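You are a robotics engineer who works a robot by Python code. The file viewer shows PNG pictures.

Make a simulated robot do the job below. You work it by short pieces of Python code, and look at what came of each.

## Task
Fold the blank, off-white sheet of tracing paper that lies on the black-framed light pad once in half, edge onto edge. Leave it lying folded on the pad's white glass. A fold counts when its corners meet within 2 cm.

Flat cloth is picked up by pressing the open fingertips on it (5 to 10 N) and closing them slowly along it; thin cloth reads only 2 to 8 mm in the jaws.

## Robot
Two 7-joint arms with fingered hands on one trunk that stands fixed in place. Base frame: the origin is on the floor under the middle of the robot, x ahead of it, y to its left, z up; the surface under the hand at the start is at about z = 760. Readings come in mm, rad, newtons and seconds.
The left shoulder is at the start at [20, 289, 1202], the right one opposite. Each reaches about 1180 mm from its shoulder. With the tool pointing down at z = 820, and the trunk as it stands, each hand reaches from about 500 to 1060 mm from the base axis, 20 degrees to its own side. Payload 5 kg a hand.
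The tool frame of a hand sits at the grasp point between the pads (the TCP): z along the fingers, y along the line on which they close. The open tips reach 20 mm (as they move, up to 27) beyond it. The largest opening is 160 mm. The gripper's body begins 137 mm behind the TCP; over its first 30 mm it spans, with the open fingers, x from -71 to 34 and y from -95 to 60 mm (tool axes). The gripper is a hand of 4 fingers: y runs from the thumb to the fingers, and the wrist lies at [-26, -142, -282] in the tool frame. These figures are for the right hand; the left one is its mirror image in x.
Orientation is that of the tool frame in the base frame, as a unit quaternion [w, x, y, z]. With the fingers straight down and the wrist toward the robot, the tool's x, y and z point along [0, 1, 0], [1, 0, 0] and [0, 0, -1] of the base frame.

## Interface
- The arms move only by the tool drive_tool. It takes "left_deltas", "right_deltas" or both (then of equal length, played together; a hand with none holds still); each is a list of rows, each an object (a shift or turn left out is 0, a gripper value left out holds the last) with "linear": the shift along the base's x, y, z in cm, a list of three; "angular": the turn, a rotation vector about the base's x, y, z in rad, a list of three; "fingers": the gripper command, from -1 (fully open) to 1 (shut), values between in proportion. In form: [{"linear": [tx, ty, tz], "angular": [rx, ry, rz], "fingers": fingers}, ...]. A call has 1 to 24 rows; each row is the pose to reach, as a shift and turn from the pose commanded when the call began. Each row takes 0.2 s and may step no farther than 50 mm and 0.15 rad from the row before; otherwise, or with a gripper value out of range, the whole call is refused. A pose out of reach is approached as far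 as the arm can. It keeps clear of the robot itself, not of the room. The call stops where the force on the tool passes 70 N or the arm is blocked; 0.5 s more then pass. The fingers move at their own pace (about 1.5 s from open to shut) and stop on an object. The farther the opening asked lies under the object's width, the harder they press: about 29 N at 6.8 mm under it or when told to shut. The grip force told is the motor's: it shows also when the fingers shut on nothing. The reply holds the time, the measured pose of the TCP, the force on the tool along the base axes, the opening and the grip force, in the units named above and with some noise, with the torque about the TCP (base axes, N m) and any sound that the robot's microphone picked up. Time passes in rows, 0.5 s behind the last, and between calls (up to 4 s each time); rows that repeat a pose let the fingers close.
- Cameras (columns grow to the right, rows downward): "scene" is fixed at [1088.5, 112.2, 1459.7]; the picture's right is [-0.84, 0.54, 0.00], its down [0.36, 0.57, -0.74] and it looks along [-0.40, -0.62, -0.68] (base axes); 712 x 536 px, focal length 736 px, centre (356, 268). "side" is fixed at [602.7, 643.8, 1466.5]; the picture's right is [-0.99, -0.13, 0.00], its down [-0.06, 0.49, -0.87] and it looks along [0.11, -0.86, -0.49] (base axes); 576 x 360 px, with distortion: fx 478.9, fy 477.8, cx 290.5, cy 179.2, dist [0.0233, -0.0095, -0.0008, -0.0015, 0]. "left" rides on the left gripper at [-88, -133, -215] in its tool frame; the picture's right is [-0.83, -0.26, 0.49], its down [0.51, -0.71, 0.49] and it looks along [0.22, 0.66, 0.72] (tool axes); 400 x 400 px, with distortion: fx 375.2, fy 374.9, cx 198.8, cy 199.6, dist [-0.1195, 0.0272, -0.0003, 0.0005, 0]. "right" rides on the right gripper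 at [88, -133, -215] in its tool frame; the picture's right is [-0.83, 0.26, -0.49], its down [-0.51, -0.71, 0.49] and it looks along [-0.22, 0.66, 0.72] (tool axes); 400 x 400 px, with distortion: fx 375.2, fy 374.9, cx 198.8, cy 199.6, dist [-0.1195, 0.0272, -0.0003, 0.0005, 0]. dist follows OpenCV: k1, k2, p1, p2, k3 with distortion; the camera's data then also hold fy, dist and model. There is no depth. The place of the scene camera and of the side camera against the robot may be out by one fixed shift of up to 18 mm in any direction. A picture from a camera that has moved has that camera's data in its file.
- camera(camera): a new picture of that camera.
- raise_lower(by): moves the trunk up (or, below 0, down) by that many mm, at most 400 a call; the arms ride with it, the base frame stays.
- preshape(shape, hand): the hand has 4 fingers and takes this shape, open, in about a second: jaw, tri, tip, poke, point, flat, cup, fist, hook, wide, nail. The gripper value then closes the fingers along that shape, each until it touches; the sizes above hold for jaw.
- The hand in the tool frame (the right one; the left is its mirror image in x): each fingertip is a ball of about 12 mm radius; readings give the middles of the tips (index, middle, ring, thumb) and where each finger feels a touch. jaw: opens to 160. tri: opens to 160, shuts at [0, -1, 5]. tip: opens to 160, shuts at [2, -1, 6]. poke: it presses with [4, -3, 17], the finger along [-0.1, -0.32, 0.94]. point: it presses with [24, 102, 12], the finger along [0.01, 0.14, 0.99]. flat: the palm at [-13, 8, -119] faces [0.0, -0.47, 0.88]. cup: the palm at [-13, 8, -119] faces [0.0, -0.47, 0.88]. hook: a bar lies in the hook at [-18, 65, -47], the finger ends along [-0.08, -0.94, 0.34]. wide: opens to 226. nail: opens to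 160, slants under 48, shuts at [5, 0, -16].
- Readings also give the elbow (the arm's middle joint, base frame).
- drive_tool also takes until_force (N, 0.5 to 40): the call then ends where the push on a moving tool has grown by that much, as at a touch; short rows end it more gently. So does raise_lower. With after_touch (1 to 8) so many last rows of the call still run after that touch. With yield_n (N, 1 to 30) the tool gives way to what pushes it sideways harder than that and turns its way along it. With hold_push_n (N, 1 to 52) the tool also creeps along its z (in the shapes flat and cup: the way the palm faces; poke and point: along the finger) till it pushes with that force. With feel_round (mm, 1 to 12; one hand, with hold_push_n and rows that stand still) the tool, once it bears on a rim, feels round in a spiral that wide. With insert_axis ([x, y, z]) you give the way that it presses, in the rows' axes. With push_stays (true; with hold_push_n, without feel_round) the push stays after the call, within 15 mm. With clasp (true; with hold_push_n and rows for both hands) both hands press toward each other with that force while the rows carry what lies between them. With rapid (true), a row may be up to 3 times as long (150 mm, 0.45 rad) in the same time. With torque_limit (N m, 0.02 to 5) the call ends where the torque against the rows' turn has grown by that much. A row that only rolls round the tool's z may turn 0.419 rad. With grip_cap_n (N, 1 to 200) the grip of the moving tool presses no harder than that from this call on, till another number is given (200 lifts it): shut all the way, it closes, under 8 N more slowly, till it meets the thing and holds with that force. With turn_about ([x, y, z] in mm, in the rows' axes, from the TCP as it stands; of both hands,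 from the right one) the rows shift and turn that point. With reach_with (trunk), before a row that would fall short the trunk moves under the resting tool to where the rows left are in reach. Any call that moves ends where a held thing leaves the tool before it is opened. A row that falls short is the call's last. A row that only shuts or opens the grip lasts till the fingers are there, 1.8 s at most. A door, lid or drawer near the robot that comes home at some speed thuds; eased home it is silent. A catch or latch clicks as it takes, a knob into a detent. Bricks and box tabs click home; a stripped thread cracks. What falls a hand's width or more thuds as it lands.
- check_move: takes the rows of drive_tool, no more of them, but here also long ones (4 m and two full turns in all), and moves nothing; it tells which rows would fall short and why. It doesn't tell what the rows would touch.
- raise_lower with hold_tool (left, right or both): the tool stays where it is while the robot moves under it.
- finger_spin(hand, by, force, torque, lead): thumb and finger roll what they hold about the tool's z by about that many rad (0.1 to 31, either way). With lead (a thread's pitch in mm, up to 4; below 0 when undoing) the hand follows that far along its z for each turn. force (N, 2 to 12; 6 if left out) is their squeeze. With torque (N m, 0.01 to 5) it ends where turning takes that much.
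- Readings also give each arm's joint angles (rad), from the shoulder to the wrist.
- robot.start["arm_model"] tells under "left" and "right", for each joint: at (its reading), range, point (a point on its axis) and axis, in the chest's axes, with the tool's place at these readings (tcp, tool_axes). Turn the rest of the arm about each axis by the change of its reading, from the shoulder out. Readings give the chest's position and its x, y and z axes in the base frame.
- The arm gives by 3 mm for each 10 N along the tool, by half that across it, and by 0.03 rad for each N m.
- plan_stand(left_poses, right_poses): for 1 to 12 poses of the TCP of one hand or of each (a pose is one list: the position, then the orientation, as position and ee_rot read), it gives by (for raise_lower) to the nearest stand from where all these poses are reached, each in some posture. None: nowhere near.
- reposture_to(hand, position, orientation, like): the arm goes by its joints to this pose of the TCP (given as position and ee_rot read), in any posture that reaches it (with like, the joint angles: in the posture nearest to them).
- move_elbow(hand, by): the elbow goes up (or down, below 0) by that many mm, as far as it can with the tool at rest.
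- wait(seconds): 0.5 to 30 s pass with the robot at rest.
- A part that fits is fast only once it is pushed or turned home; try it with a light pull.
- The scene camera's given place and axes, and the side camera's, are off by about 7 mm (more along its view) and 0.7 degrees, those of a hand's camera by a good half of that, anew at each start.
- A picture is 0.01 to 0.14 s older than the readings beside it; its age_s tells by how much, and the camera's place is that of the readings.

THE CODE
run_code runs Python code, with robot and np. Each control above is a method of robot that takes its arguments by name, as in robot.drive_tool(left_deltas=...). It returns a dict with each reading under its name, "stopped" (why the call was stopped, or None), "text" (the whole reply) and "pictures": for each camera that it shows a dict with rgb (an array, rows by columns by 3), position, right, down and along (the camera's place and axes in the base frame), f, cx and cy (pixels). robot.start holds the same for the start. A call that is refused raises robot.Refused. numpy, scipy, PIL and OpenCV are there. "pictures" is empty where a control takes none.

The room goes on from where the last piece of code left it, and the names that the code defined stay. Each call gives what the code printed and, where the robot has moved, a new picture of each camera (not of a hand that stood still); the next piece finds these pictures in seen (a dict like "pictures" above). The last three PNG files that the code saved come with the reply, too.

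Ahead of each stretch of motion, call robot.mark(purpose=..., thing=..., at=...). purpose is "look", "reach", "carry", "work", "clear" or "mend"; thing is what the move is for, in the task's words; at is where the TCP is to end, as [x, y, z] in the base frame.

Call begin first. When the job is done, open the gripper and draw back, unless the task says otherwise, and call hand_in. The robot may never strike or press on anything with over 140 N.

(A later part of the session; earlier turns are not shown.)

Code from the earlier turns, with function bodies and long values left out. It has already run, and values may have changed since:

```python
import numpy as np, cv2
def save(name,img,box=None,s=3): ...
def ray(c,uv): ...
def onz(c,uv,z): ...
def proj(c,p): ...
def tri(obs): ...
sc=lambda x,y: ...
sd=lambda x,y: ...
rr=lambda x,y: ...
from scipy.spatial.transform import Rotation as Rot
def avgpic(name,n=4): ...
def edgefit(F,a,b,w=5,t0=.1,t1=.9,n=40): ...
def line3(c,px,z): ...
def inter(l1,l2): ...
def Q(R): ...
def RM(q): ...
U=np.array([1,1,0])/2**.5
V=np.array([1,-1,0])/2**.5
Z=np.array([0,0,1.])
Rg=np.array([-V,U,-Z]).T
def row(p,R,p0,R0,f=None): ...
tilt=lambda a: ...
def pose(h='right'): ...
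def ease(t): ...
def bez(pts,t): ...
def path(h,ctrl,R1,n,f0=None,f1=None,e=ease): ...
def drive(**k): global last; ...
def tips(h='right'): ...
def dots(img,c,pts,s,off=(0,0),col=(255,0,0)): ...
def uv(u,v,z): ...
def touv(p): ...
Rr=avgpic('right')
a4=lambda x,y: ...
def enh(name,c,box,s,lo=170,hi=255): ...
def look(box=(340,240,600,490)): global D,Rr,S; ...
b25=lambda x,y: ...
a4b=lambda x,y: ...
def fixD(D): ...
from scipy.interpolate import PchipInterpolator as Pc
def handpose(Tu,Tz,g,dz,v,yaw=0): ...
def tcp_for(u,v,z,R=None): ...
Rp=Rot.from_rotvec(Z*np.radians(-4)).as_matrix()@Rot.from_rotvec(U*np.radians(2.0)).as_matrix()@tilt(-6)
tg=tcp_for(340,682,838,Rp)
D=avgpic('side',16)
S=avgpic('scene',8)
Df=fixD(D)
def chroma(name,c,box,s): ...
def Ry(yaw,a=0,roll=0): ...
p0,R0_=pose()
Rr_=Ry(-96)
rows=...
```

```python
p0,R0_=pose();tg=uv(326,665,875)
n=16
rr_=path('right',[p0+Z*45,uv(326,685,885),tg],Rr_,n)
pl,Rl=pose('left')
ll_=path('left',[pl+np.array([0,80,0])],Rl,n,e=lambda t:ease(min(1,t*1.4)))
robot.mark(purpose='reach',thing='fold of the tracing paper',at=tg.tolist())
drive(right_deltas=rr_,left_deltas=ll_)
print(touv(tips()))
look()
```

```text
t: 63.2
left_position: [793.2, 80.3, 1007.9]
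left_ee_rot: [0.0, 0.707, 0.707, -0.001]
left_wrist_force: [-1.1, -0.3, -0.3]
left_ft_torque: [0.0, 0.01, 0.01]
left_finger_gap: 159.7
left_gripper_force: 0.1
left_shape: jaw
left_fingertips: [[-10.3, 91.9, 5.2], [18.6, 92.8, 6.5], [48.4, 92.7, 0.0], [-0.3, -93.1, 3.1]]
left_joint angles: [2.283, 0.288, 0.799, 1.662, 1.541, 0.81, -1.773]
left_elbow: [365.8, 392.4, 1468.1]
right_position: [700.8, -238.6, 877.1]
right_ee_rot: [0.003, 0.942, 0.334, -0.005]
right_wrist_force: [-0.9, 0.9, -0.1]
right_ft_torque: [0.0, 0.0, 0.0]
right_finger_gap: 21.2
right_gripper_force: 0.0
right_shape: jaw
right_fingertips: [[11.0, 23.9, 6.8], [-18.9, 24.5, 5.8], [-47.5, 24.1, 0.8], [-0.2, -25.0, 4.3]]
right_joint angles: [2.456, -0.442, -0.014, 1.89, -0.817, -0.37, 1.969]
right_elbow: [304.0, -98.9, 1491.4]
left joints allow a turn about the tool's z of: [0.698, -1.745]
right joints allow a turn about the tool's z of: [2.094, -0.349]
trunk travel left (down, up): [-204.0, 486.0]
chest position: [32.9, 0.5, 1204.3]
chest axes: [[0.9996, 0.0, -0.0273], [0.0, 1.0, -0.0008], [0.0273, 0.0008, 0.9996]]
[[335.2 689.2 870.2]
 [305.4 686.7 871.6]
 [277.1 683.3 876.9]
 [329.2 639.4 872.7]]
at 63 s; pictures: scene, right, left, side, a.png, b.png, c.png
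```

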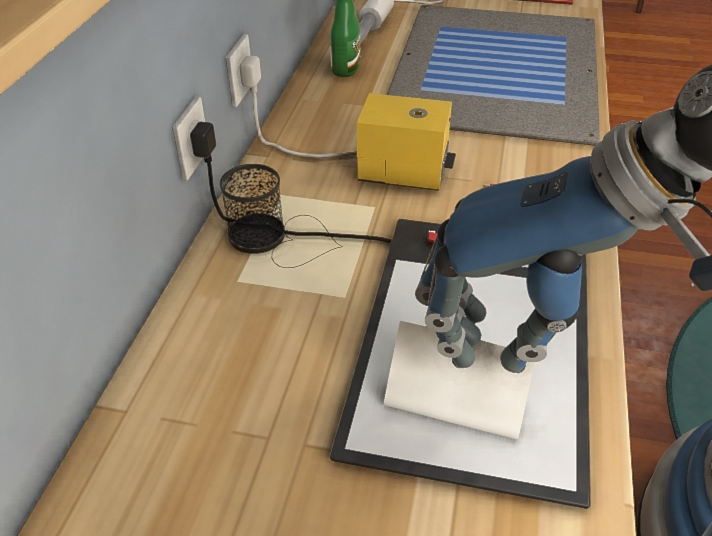

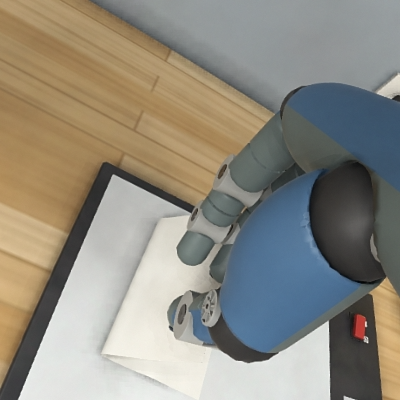

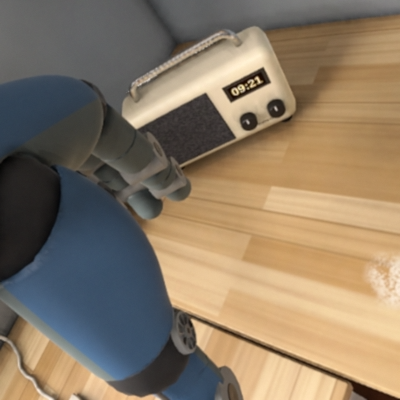

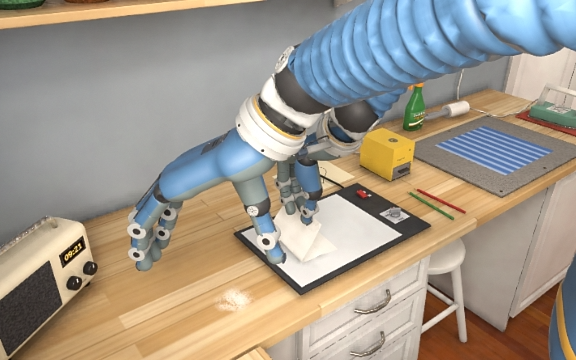

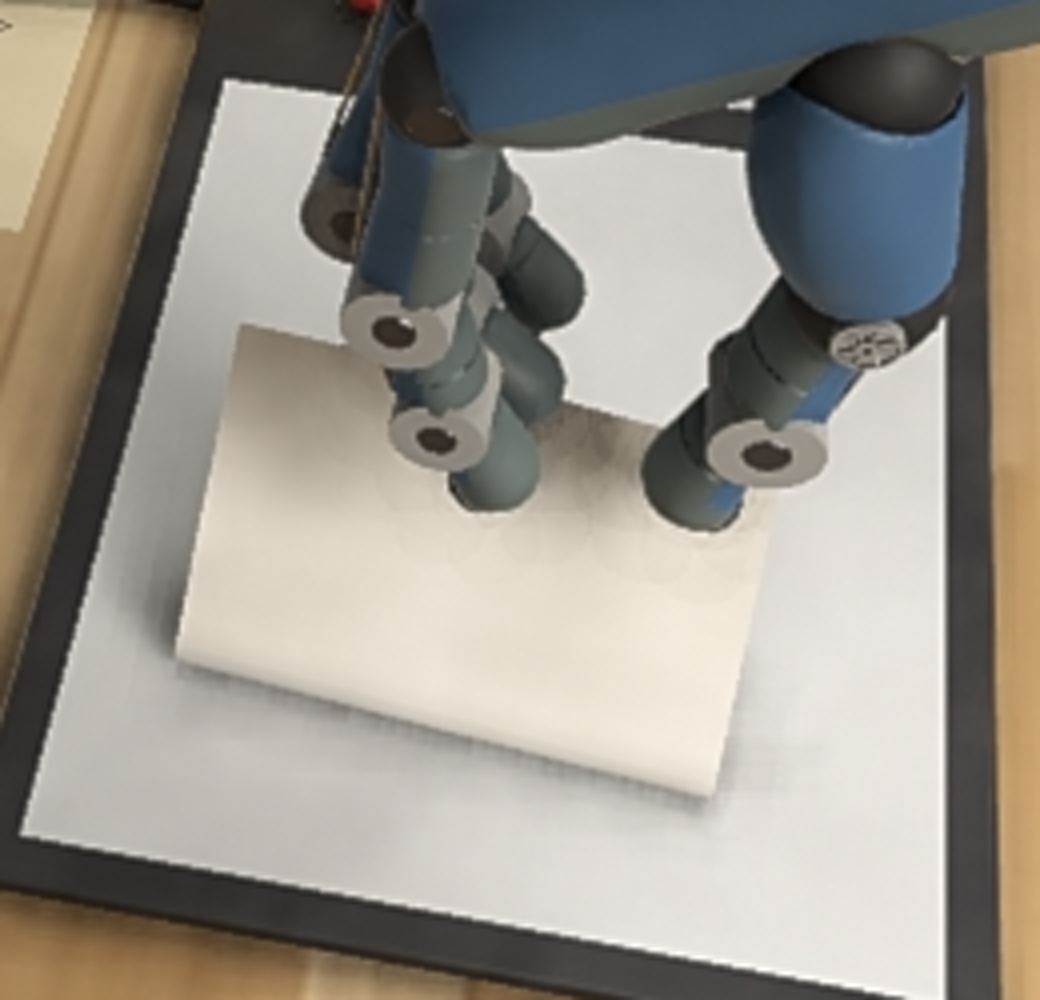

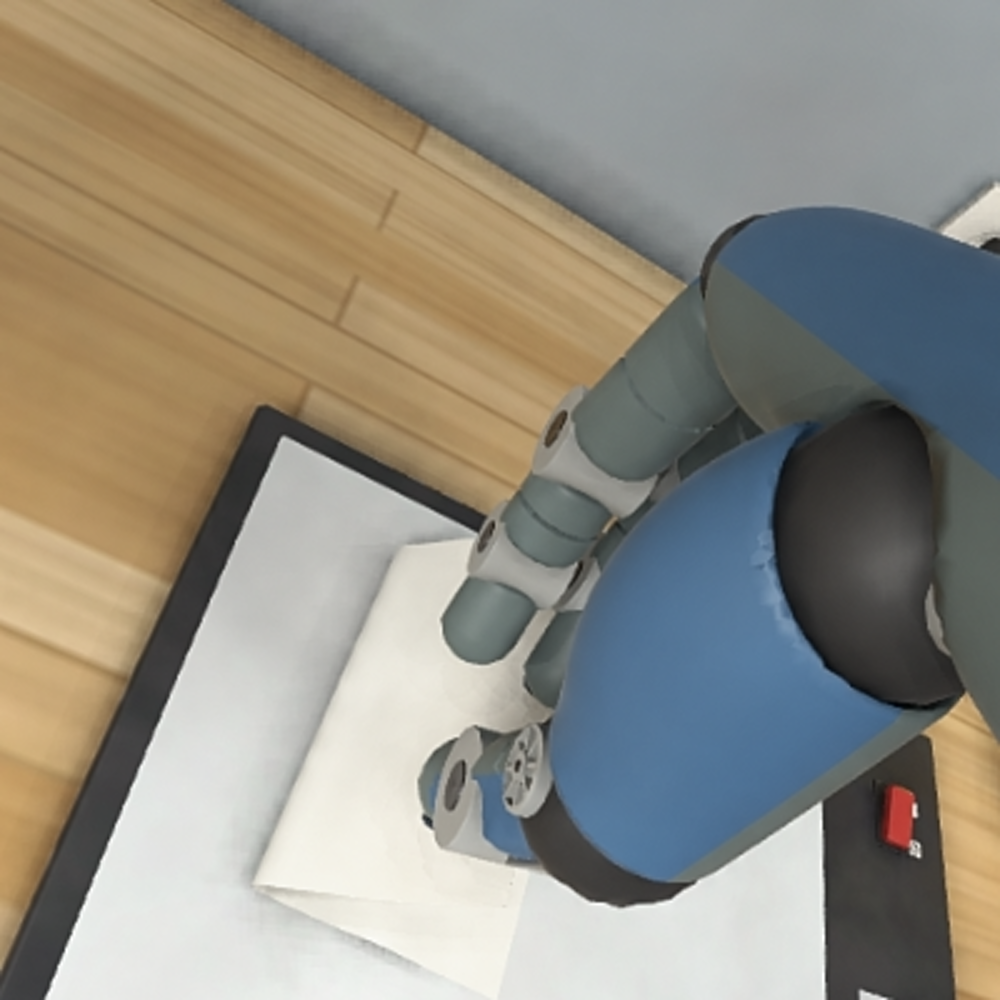

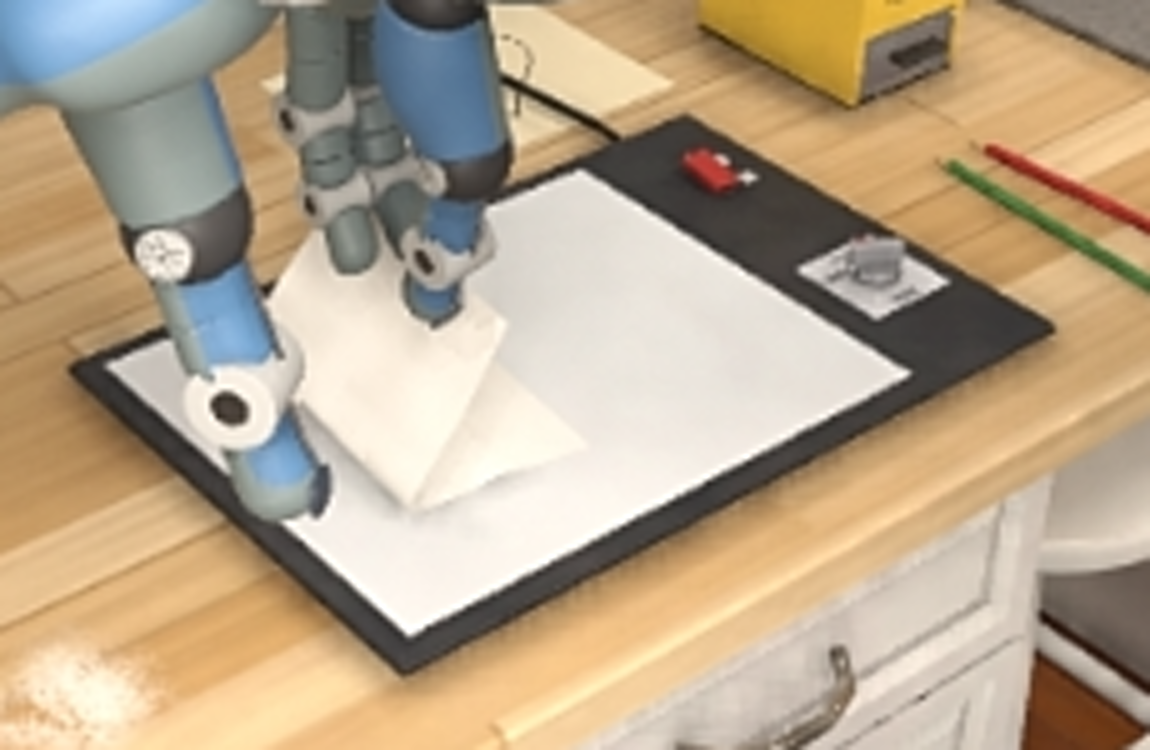

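```python
Df=fixD(D)
for n,o in dict(foldN=[(S,a4(712,797)),(Rr,b25(252,886)),(Df,sd(413,510))],foldF=[(S,a4(175,660)),(Rr,b25(402,546))],botN=[(Rr,b25(497,998)),(Df,sd(586,444))]).items():
    p,r=tri(o);print(n,touv(p),r)
for z in (845,850,855,860):print(z,touv(onz(Df,sd(508,322),z)),touv(onz(S,a4(241,324),z)))
print(touv(onz(Rr,b25(252,886),775)),touv(onz(Rr,b25(402,546),775)),touv(onz(S,a4(712,797),775)),touv(onz(S,a4(175,660),775)))
enh('a.png',Rr,(80,190,260,400),5,180,250)
```

```text
foldN [355.2 618.2 778.4] [np.float64(0.7), np.float64(3.1), np.float64(2.6)]
foldF [340.5 769.7 777.7] [np.float64(0.3), np.float64(0.3)]
botN [256.3 611.  771.4] [np.float64(2.4), np.float64(2.4)]
845 [288.1 630.2 845. ] [269.7 765.8 845. ]
850 [293.  624.9 850. ] [274.4 765.2 850. ]
855 [297.8 619.5 855. ] [279.2 764.6 855. ]
860 [302.6 614.2 860. ] [283.9 764.  860. ]
[356.6 621.3 775. ] [339.9 771.4 775. ] [352.1 617.5 775. ] [338.1 770.2 775. ]
at 63 s; pictures: a.png
```

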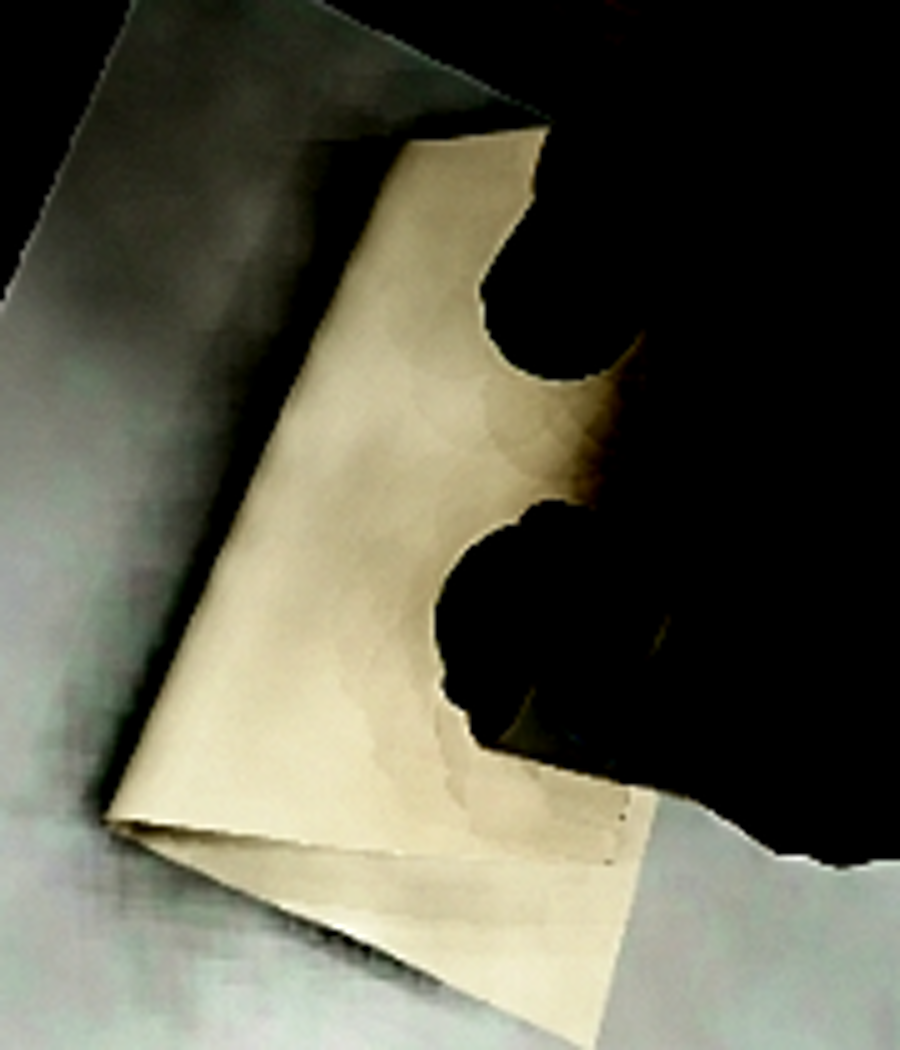

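```python
def frame(N,Fp):
    N=np.array(N,float);Fp=np.array(Fp,float);d=(Fp-N)/np.linalg.norm(Fp-N)
    ey=d[0]*U+d[1]*V;ex=np.cross(ey,-Z);return uv(N[0],N[1],0),ex,ey,np.degrees(np.arctan2(d[0],d[1]))-90
O,ex,ey,yw=frame((355.5,618.5),(340,770));print(yw,touv(ex))
Rk=Ry(yw,0.7,0)
g0=13
fin=O+ex*(-23.5)+ey*(9+g0/2+19)+Z*794
p0,R0_=pose();d0=p0-fin;print(d0@ex,d0@ey,d0[2])
key=np.array([(d0@ex,d0@ey,d0[2]),(18,8,82),(36,2,72),(40,0,55),(29,0,42),(15,0,29),(5,0,14),(0,0,4)])
f=Pc(np.linspace(0,1,len(key)),key);n=18
rows=[]
for i in range(1,n+1):
    t=.6*i/n+.4*ease(i/n);k=f(t);rows.append(row(fin+ex*k[0]+ey*k[1]+Z*k[2],Rk,p0,R0_,1-g0/80))
robot.mark(purpose='work',thing='fold of the tracing paper',at=fin.tolist())
drive(right_deltas=rows)
print(touv(tips()))
look()
```

```text
-95.84161886681889 [1.  0.1 0. ]
-0.3693280307243125 13.937036679181533 83.10000000000002
t: 67.4
left_position: [793.1, 79.8, 1007.6]
left_ee_rot: [-0.001, 0.707, 0.707, -0.001]
left_wrist_force: [-1.1, 0.1, 1.1]
left_ft_torque: [0.01, -0.03, -0.03]
left_finger_gap: 159.7
left_gripper_force: 0.2
left_shape: jaw
left_fingertips: [[-10.3, 91.9, 5.2], [18.6, 92.8, 6.5], [48.4, 92.7, 0.0], [-0.3, -93.1, 3.1]]
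left_joint angles: [2.285, 0.29, 0.801, 1.662, 1.541, 0.812, -1.775]
left_elbow: [366.1, 392.0, 1470.5]
right_position: [693.2, -228.5, 797.8]
right_ee_rot: [0.0, 0.943, 0.334, 0.001]
right_wrist_force: [-0.4, 0.2, 0.7]
right_ft_torque: [-0.02, 0.03, 0.01]
right_finger_gap: 12.0
right_gripper_force: 0.1
right_shape: jaw
right_fingertips: [[11.1, 19.5, 7.2], [-18.7, 19.2, 6.6], [-48.4, 19.0, 0.9], [0.6, -20.1, 4.9]]
right_joint angles: [2.286, -0.211, 0.188, 1.88, -1.468, -0.606, 2.525]
right_elbow: [368.4, -190.1, 1464.2]
right joints allow a turn about the tool's z of: [2.094, -4.538]
trunk travel left (down, up): [-204.0, 486.0]
chest position: [33.0, 0.3, 1202.4]
chest axes: [[0.9996, 0.0, -0.0276], [0.0, 1.0, -0.0004], [0.0276, 0.0004, 0.9996]]
[[337.6 672.3 790.6]
 [308.  668.9 791.2]
 [278.5 665.6 796.8]
 [331.3 631.8 792.9]]
at 67 s; pictures: scene, right, side, a.png, b.png, c.png
```

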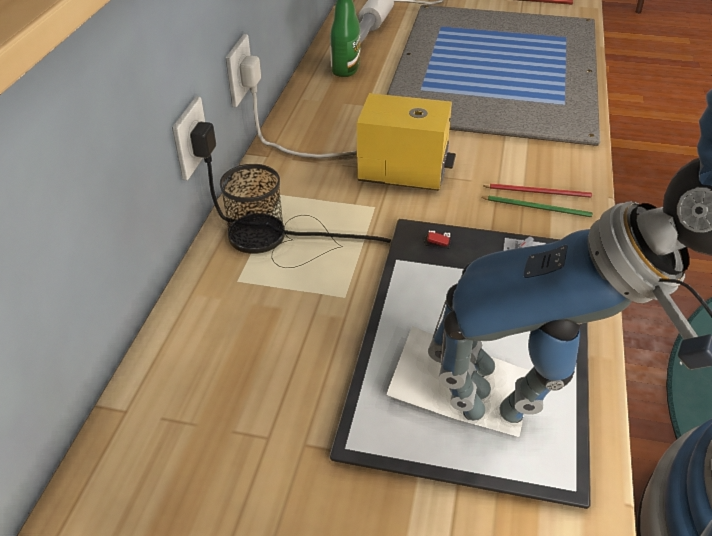

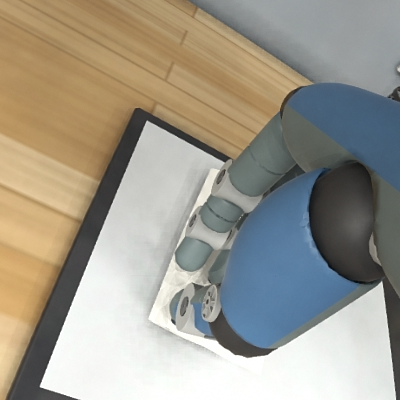

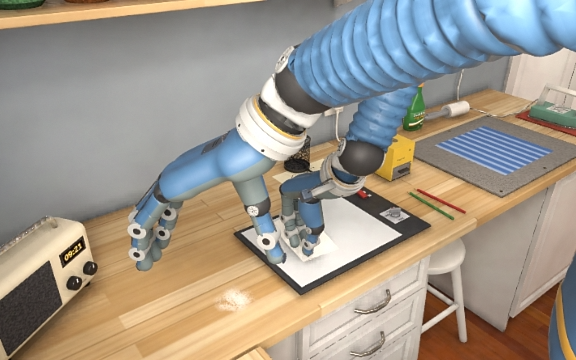

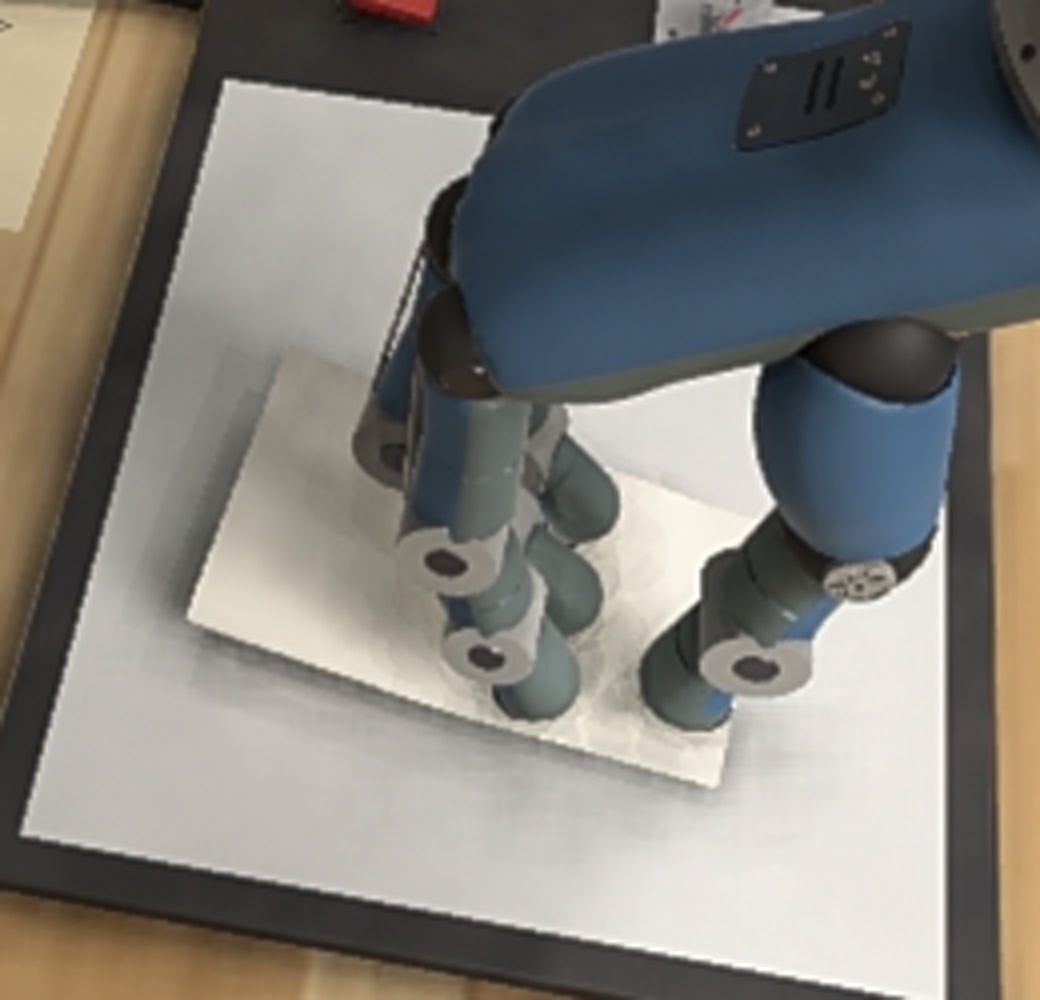

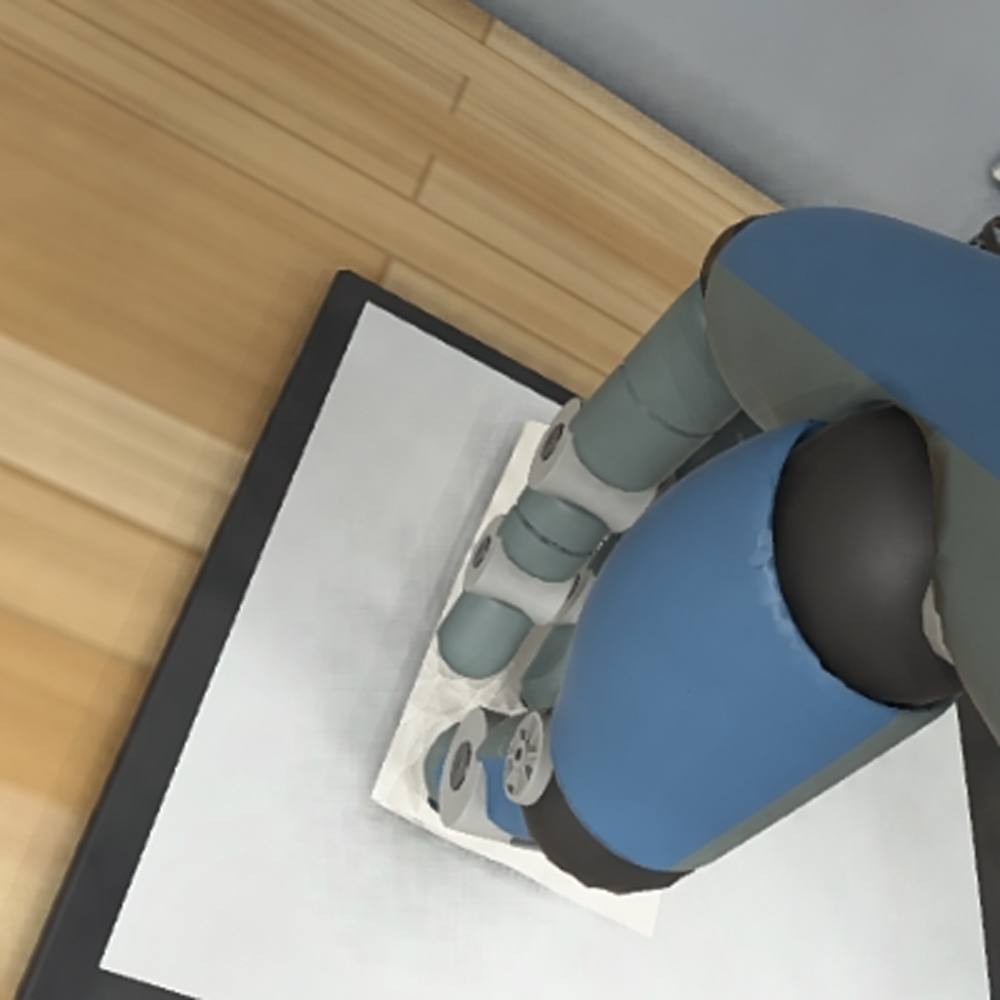

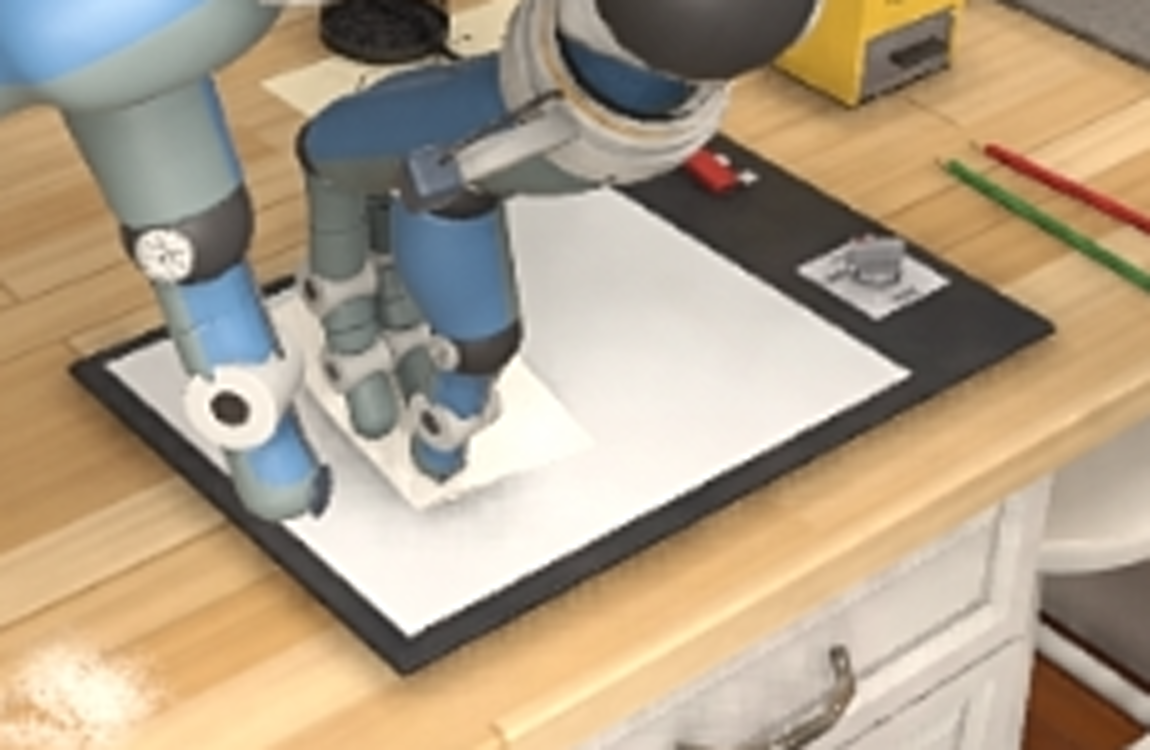

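```python
for n,o in dict(foldN=[(S,a4(717,788)),(Rr,b25(371,796))],foldF=[(S,a4(186,620)),(Rr,b25(525,421))],mid=[(S,a4(480,722)),(Rr,b25(432,640))]).items():
    p,r=tri(o);print(n,touv(p),r,[touv(onz(c,q,776)) for c,q in o])
p0,R0_=pose()
print(touv(p0+R0_@np.array([17.5,20,21])),touv(p0+R0_@np.array([7,-25,21])))
```

```text
foldN [354.6 617.3 783.2] [np.float64(0.2), np.float64(0.2)] [array([349.5, 616.4, 776. ]), array([352.2, 620.2, 776. ])]
foldF [333.6 768.  785.9] [np.float64(1.5), np.float64(1.5)] [array([324.2, 769.7, 776. ]), array([331.1, 777. , 776. ])]
mid [339.7 680.8 767.9] [np.float64(3.8), np.float64(3.8)] [array([341.6, 682.5, 776. ]), array([346. , 672.9, 776. ])]
[343.9 673.5 776.8] [338.2 627.6 776.8]
at 67 s; pictures: none, as the robot has not moved
```

```python
O,ex,ey,yw=frame((353.5,618),(333,768));print(yw)
Rk=Ry(yw,0.7,0)
fin=O+ex*(-23)+ey*(8+g0/2+19)+Z*796
p0,R0_=pose()
rows=[row(fin,Rk,p0,R0_)]*5
for g in np.linspace(g0,108,18)[1:]:
    rows.append(row(fin+ey*(g-g0)/2,Rk,p0,R0_,1-g/80))
rows+=[rows[-1]]*2
robot.mark(purpose='work',thing='fold of the tracing paper',at=(fin+ey*47.5-3*Z).tolist())
drive(right_deltas=rows,hold_push_n=14)
print(touv(tips()))
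look()
```

```text
-97.78221072401001
t: 72.9
left_position: [792.9, 79.9, 1008.2]
left_ee_rot: [0.0, 0.707, 0.707, -0.001]
left_wrist_force: [0.0, 0.1, 0.0]
left_mean force: [0.27, -0.11, 0.04]
left_ft_torque: [-0.02, -0.04, -0.01]
left_finger_gap: 159.7
left_gripper_force: 0.0
left_shape: jaw
left_fingertips: [[-10.3, 91.9, 5.2], [18.6, 92.8, 6.5], [48.4, 92.7, 0.0], [-0.3, -93.1, 3.1]]
left_joint angles: [2.283, 0.288, 0.801, 1.658, 1.543, 0.812, -1.777]
left_elbow: [367.2, 389.8, 1469.2]
right_position: [718.4, -263.5, 791.4]
right_ee_rot: [0.004, 0.947, 0.32, 0.004]
right_wrist_force: [-1.1, 1.9, 16.2]
right_mean force: [-2.34, 2.76, 14.81]
right_ft_torque: [0.3, 0.25, 0.08]
right_finger_gap: 103.7
right_gripper_force: 3.1
right_shape: jaw
right_fingertips: [[10.1, 59.0, 6.6], [-19.5, 61.7, 7.2], [-48.9, 57.6, 1.0], [-0.3, -70.0, 4.6]]
right_touch: [[16.8, 63.5, 21.0], -, -, [5.6, -79.0, 18.8]]
right_joint angles: [2.246, -0.18, 0.126, 1.817, -1.457, -0.581, 2.482]
right_elbow: [385.3, -204.9, 1447.8]
right joints allow a turn about the tool's z of: [1.92, -4.712]
trunk travel left (down, up): [-204.0, 486.0]
chest position: [31.0, 1.2, 1203.3]
chest axes: [[0.9997, -0.0001, -0.0264], [0.0001, 1.0, -0.0007], [0.0264, 0.0007, 0.9997]]
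[[323.8 754.2 785.4]
 [294.1 752.9 784.7]
 [265.5 744.9 790.7]
 [330.7 624.9 786.1]]
at 73 s; pictures: scene, right, side, a.png, b.png, c.png
```

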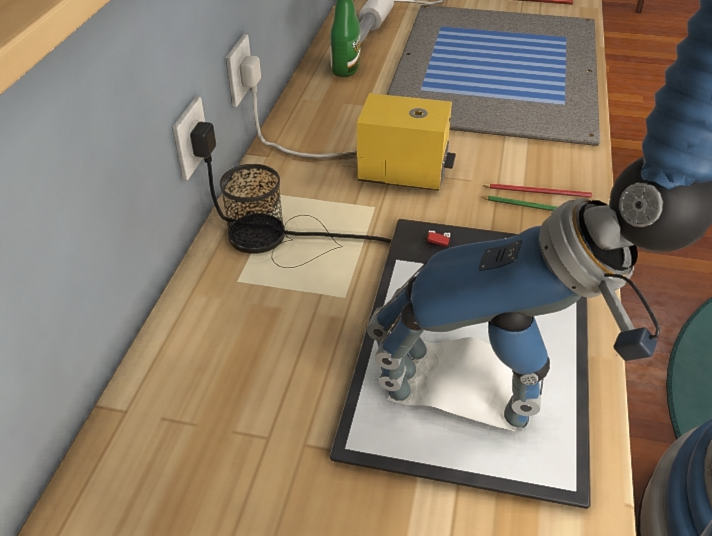

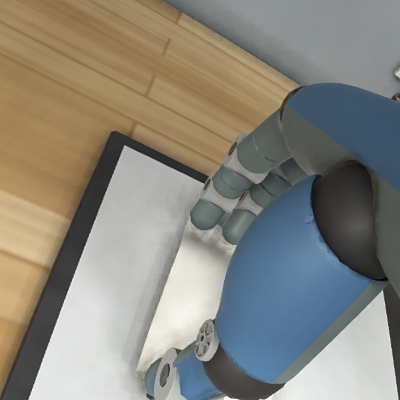

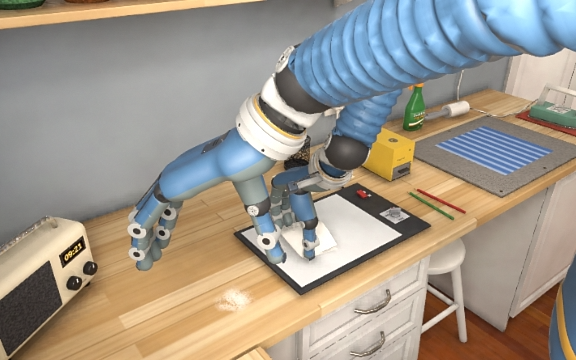

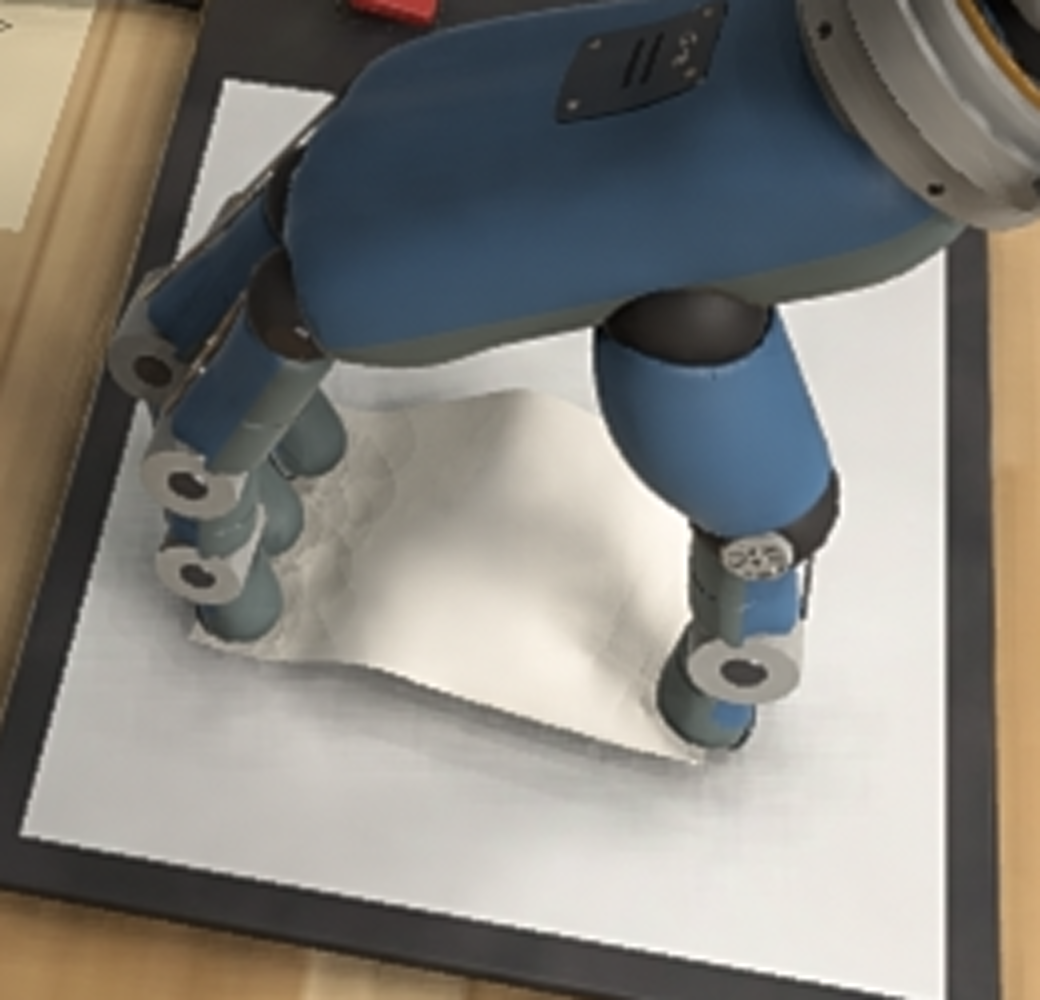

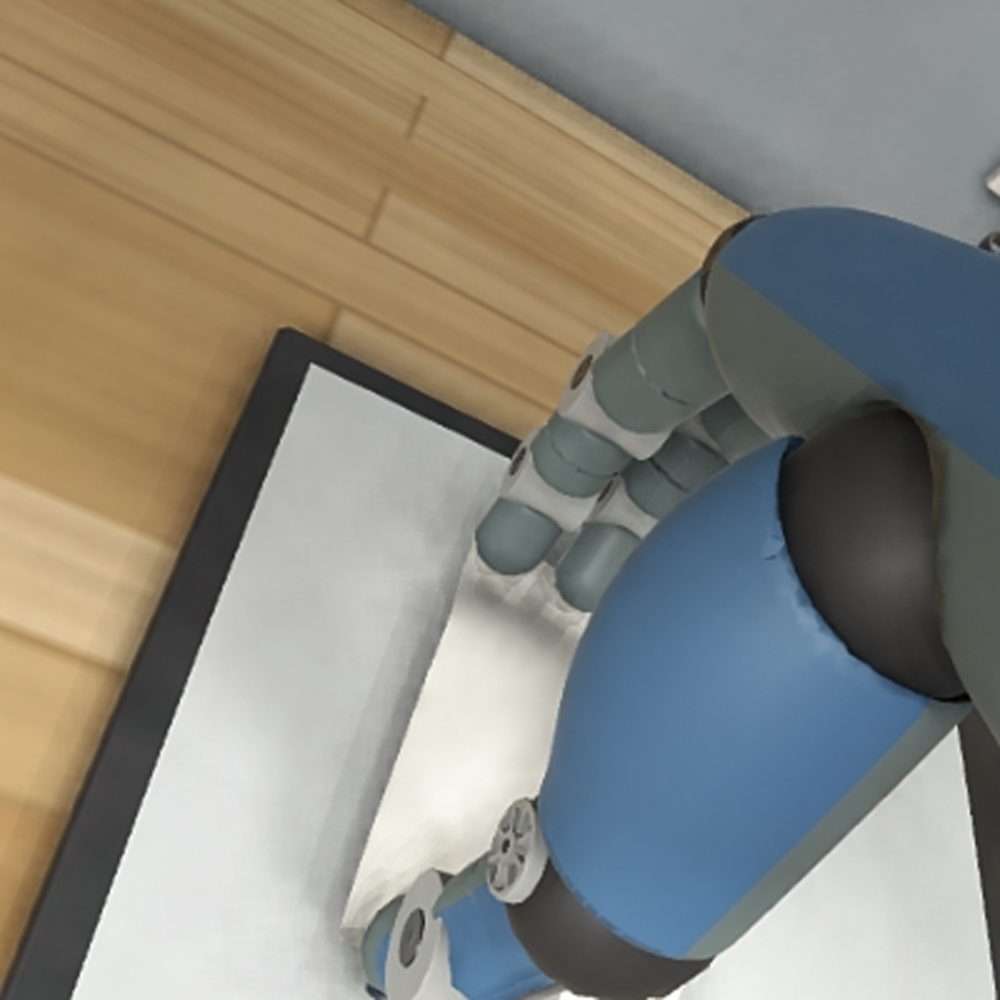

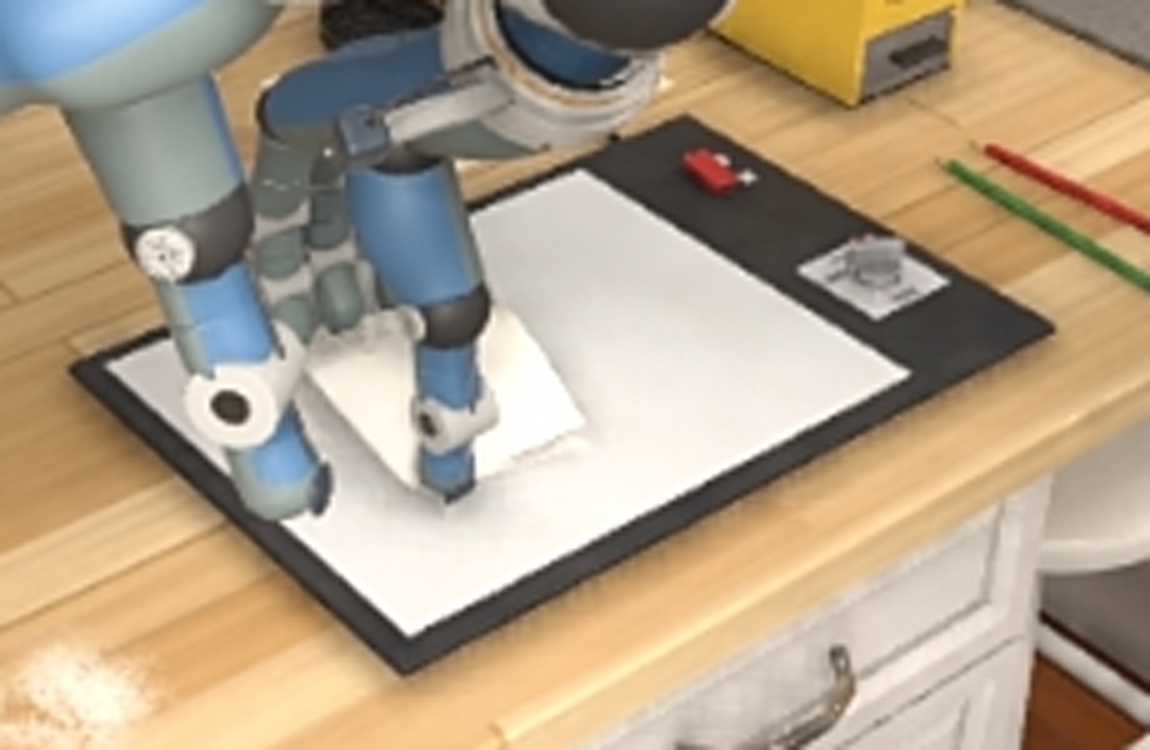

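```python
p0,R0_=pose();tg=p0+Z*85+ex*22
robot.mark(purpose='clear',thing='fold of the tracing paper',at=tg.tolist())
drive(right_deltas=path('right',[p0+Z*25+ex*4,p0+Z*55+ex*22,tg],Rk,12))
print(touv(tips()))
look()
```

```text
t: 75.9
left_position: [792.7, 79.6, 1006.4]
left_ee_rot: [-0.001, 0.707, 0.707, -0.001]
left_wrist_force: [-0.4, 0.2, 0.4]
left_ft_torque: [0.02, 0.0, -0.01]
left_finger_gap: 159.7
left_gripper_force: 0.0
left_shape: jaw
left_fingertips: [[-10.3, 91.9, 5.2], [18.6, 92.8, 6.5], [48.4, 92.7, 0.0], [-0.3, -93.1, 3.1]]
left_joint angles: [2.285, 0.29, 0.801, 1.663, 1.541, 0.812, -1.773]
left_elbow: [364.7, 393.1, 1470.0]
right_position: [734.6, -253.7, 870.1]
right_ee_rot: [0.008, 0.948, 0.317, 0.003]
right_wrist_force: [-0.2, -0.4, 0.0]
right_ft_torque: [0.01, -0.03, 0.01]
right_finger_gap: 106.5
right_gripper_force: 0.0
right_shape: jaw
right_fingertips: [[10.7, 66.1, 6.7], [-20.6, 65.3, 6.3], [-47.8, 67.1, 0.7], [-0.3, -67.8, 5.3]]
right_joint angles: [2.367, -0.127, 0.202, 1.799, -1.302, -0.682, 2.267]
right_elbow: [353.9, -226.8, 1495.6]
right joints allow a turn about the tool's z of: [1.92, -4.712]
trunk travel left (down, up): [-204.0, 486.0]
chest position: [33.7, 0.7, 1203.1]
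chest axes: [[0.9996, 0.0, -0.0277], [0.0, 1.0, -0.0001], [0.0277, 0.0001, 0.9996]]
[[341.4 765.9 864.5]
 [310.5 760.7 864.9]
 [283.4 758.6 870.5]
 [349.2 631.8 863.6]]
at 76 s; pictures: scene, right, side, a.png, b.png, c.png
```

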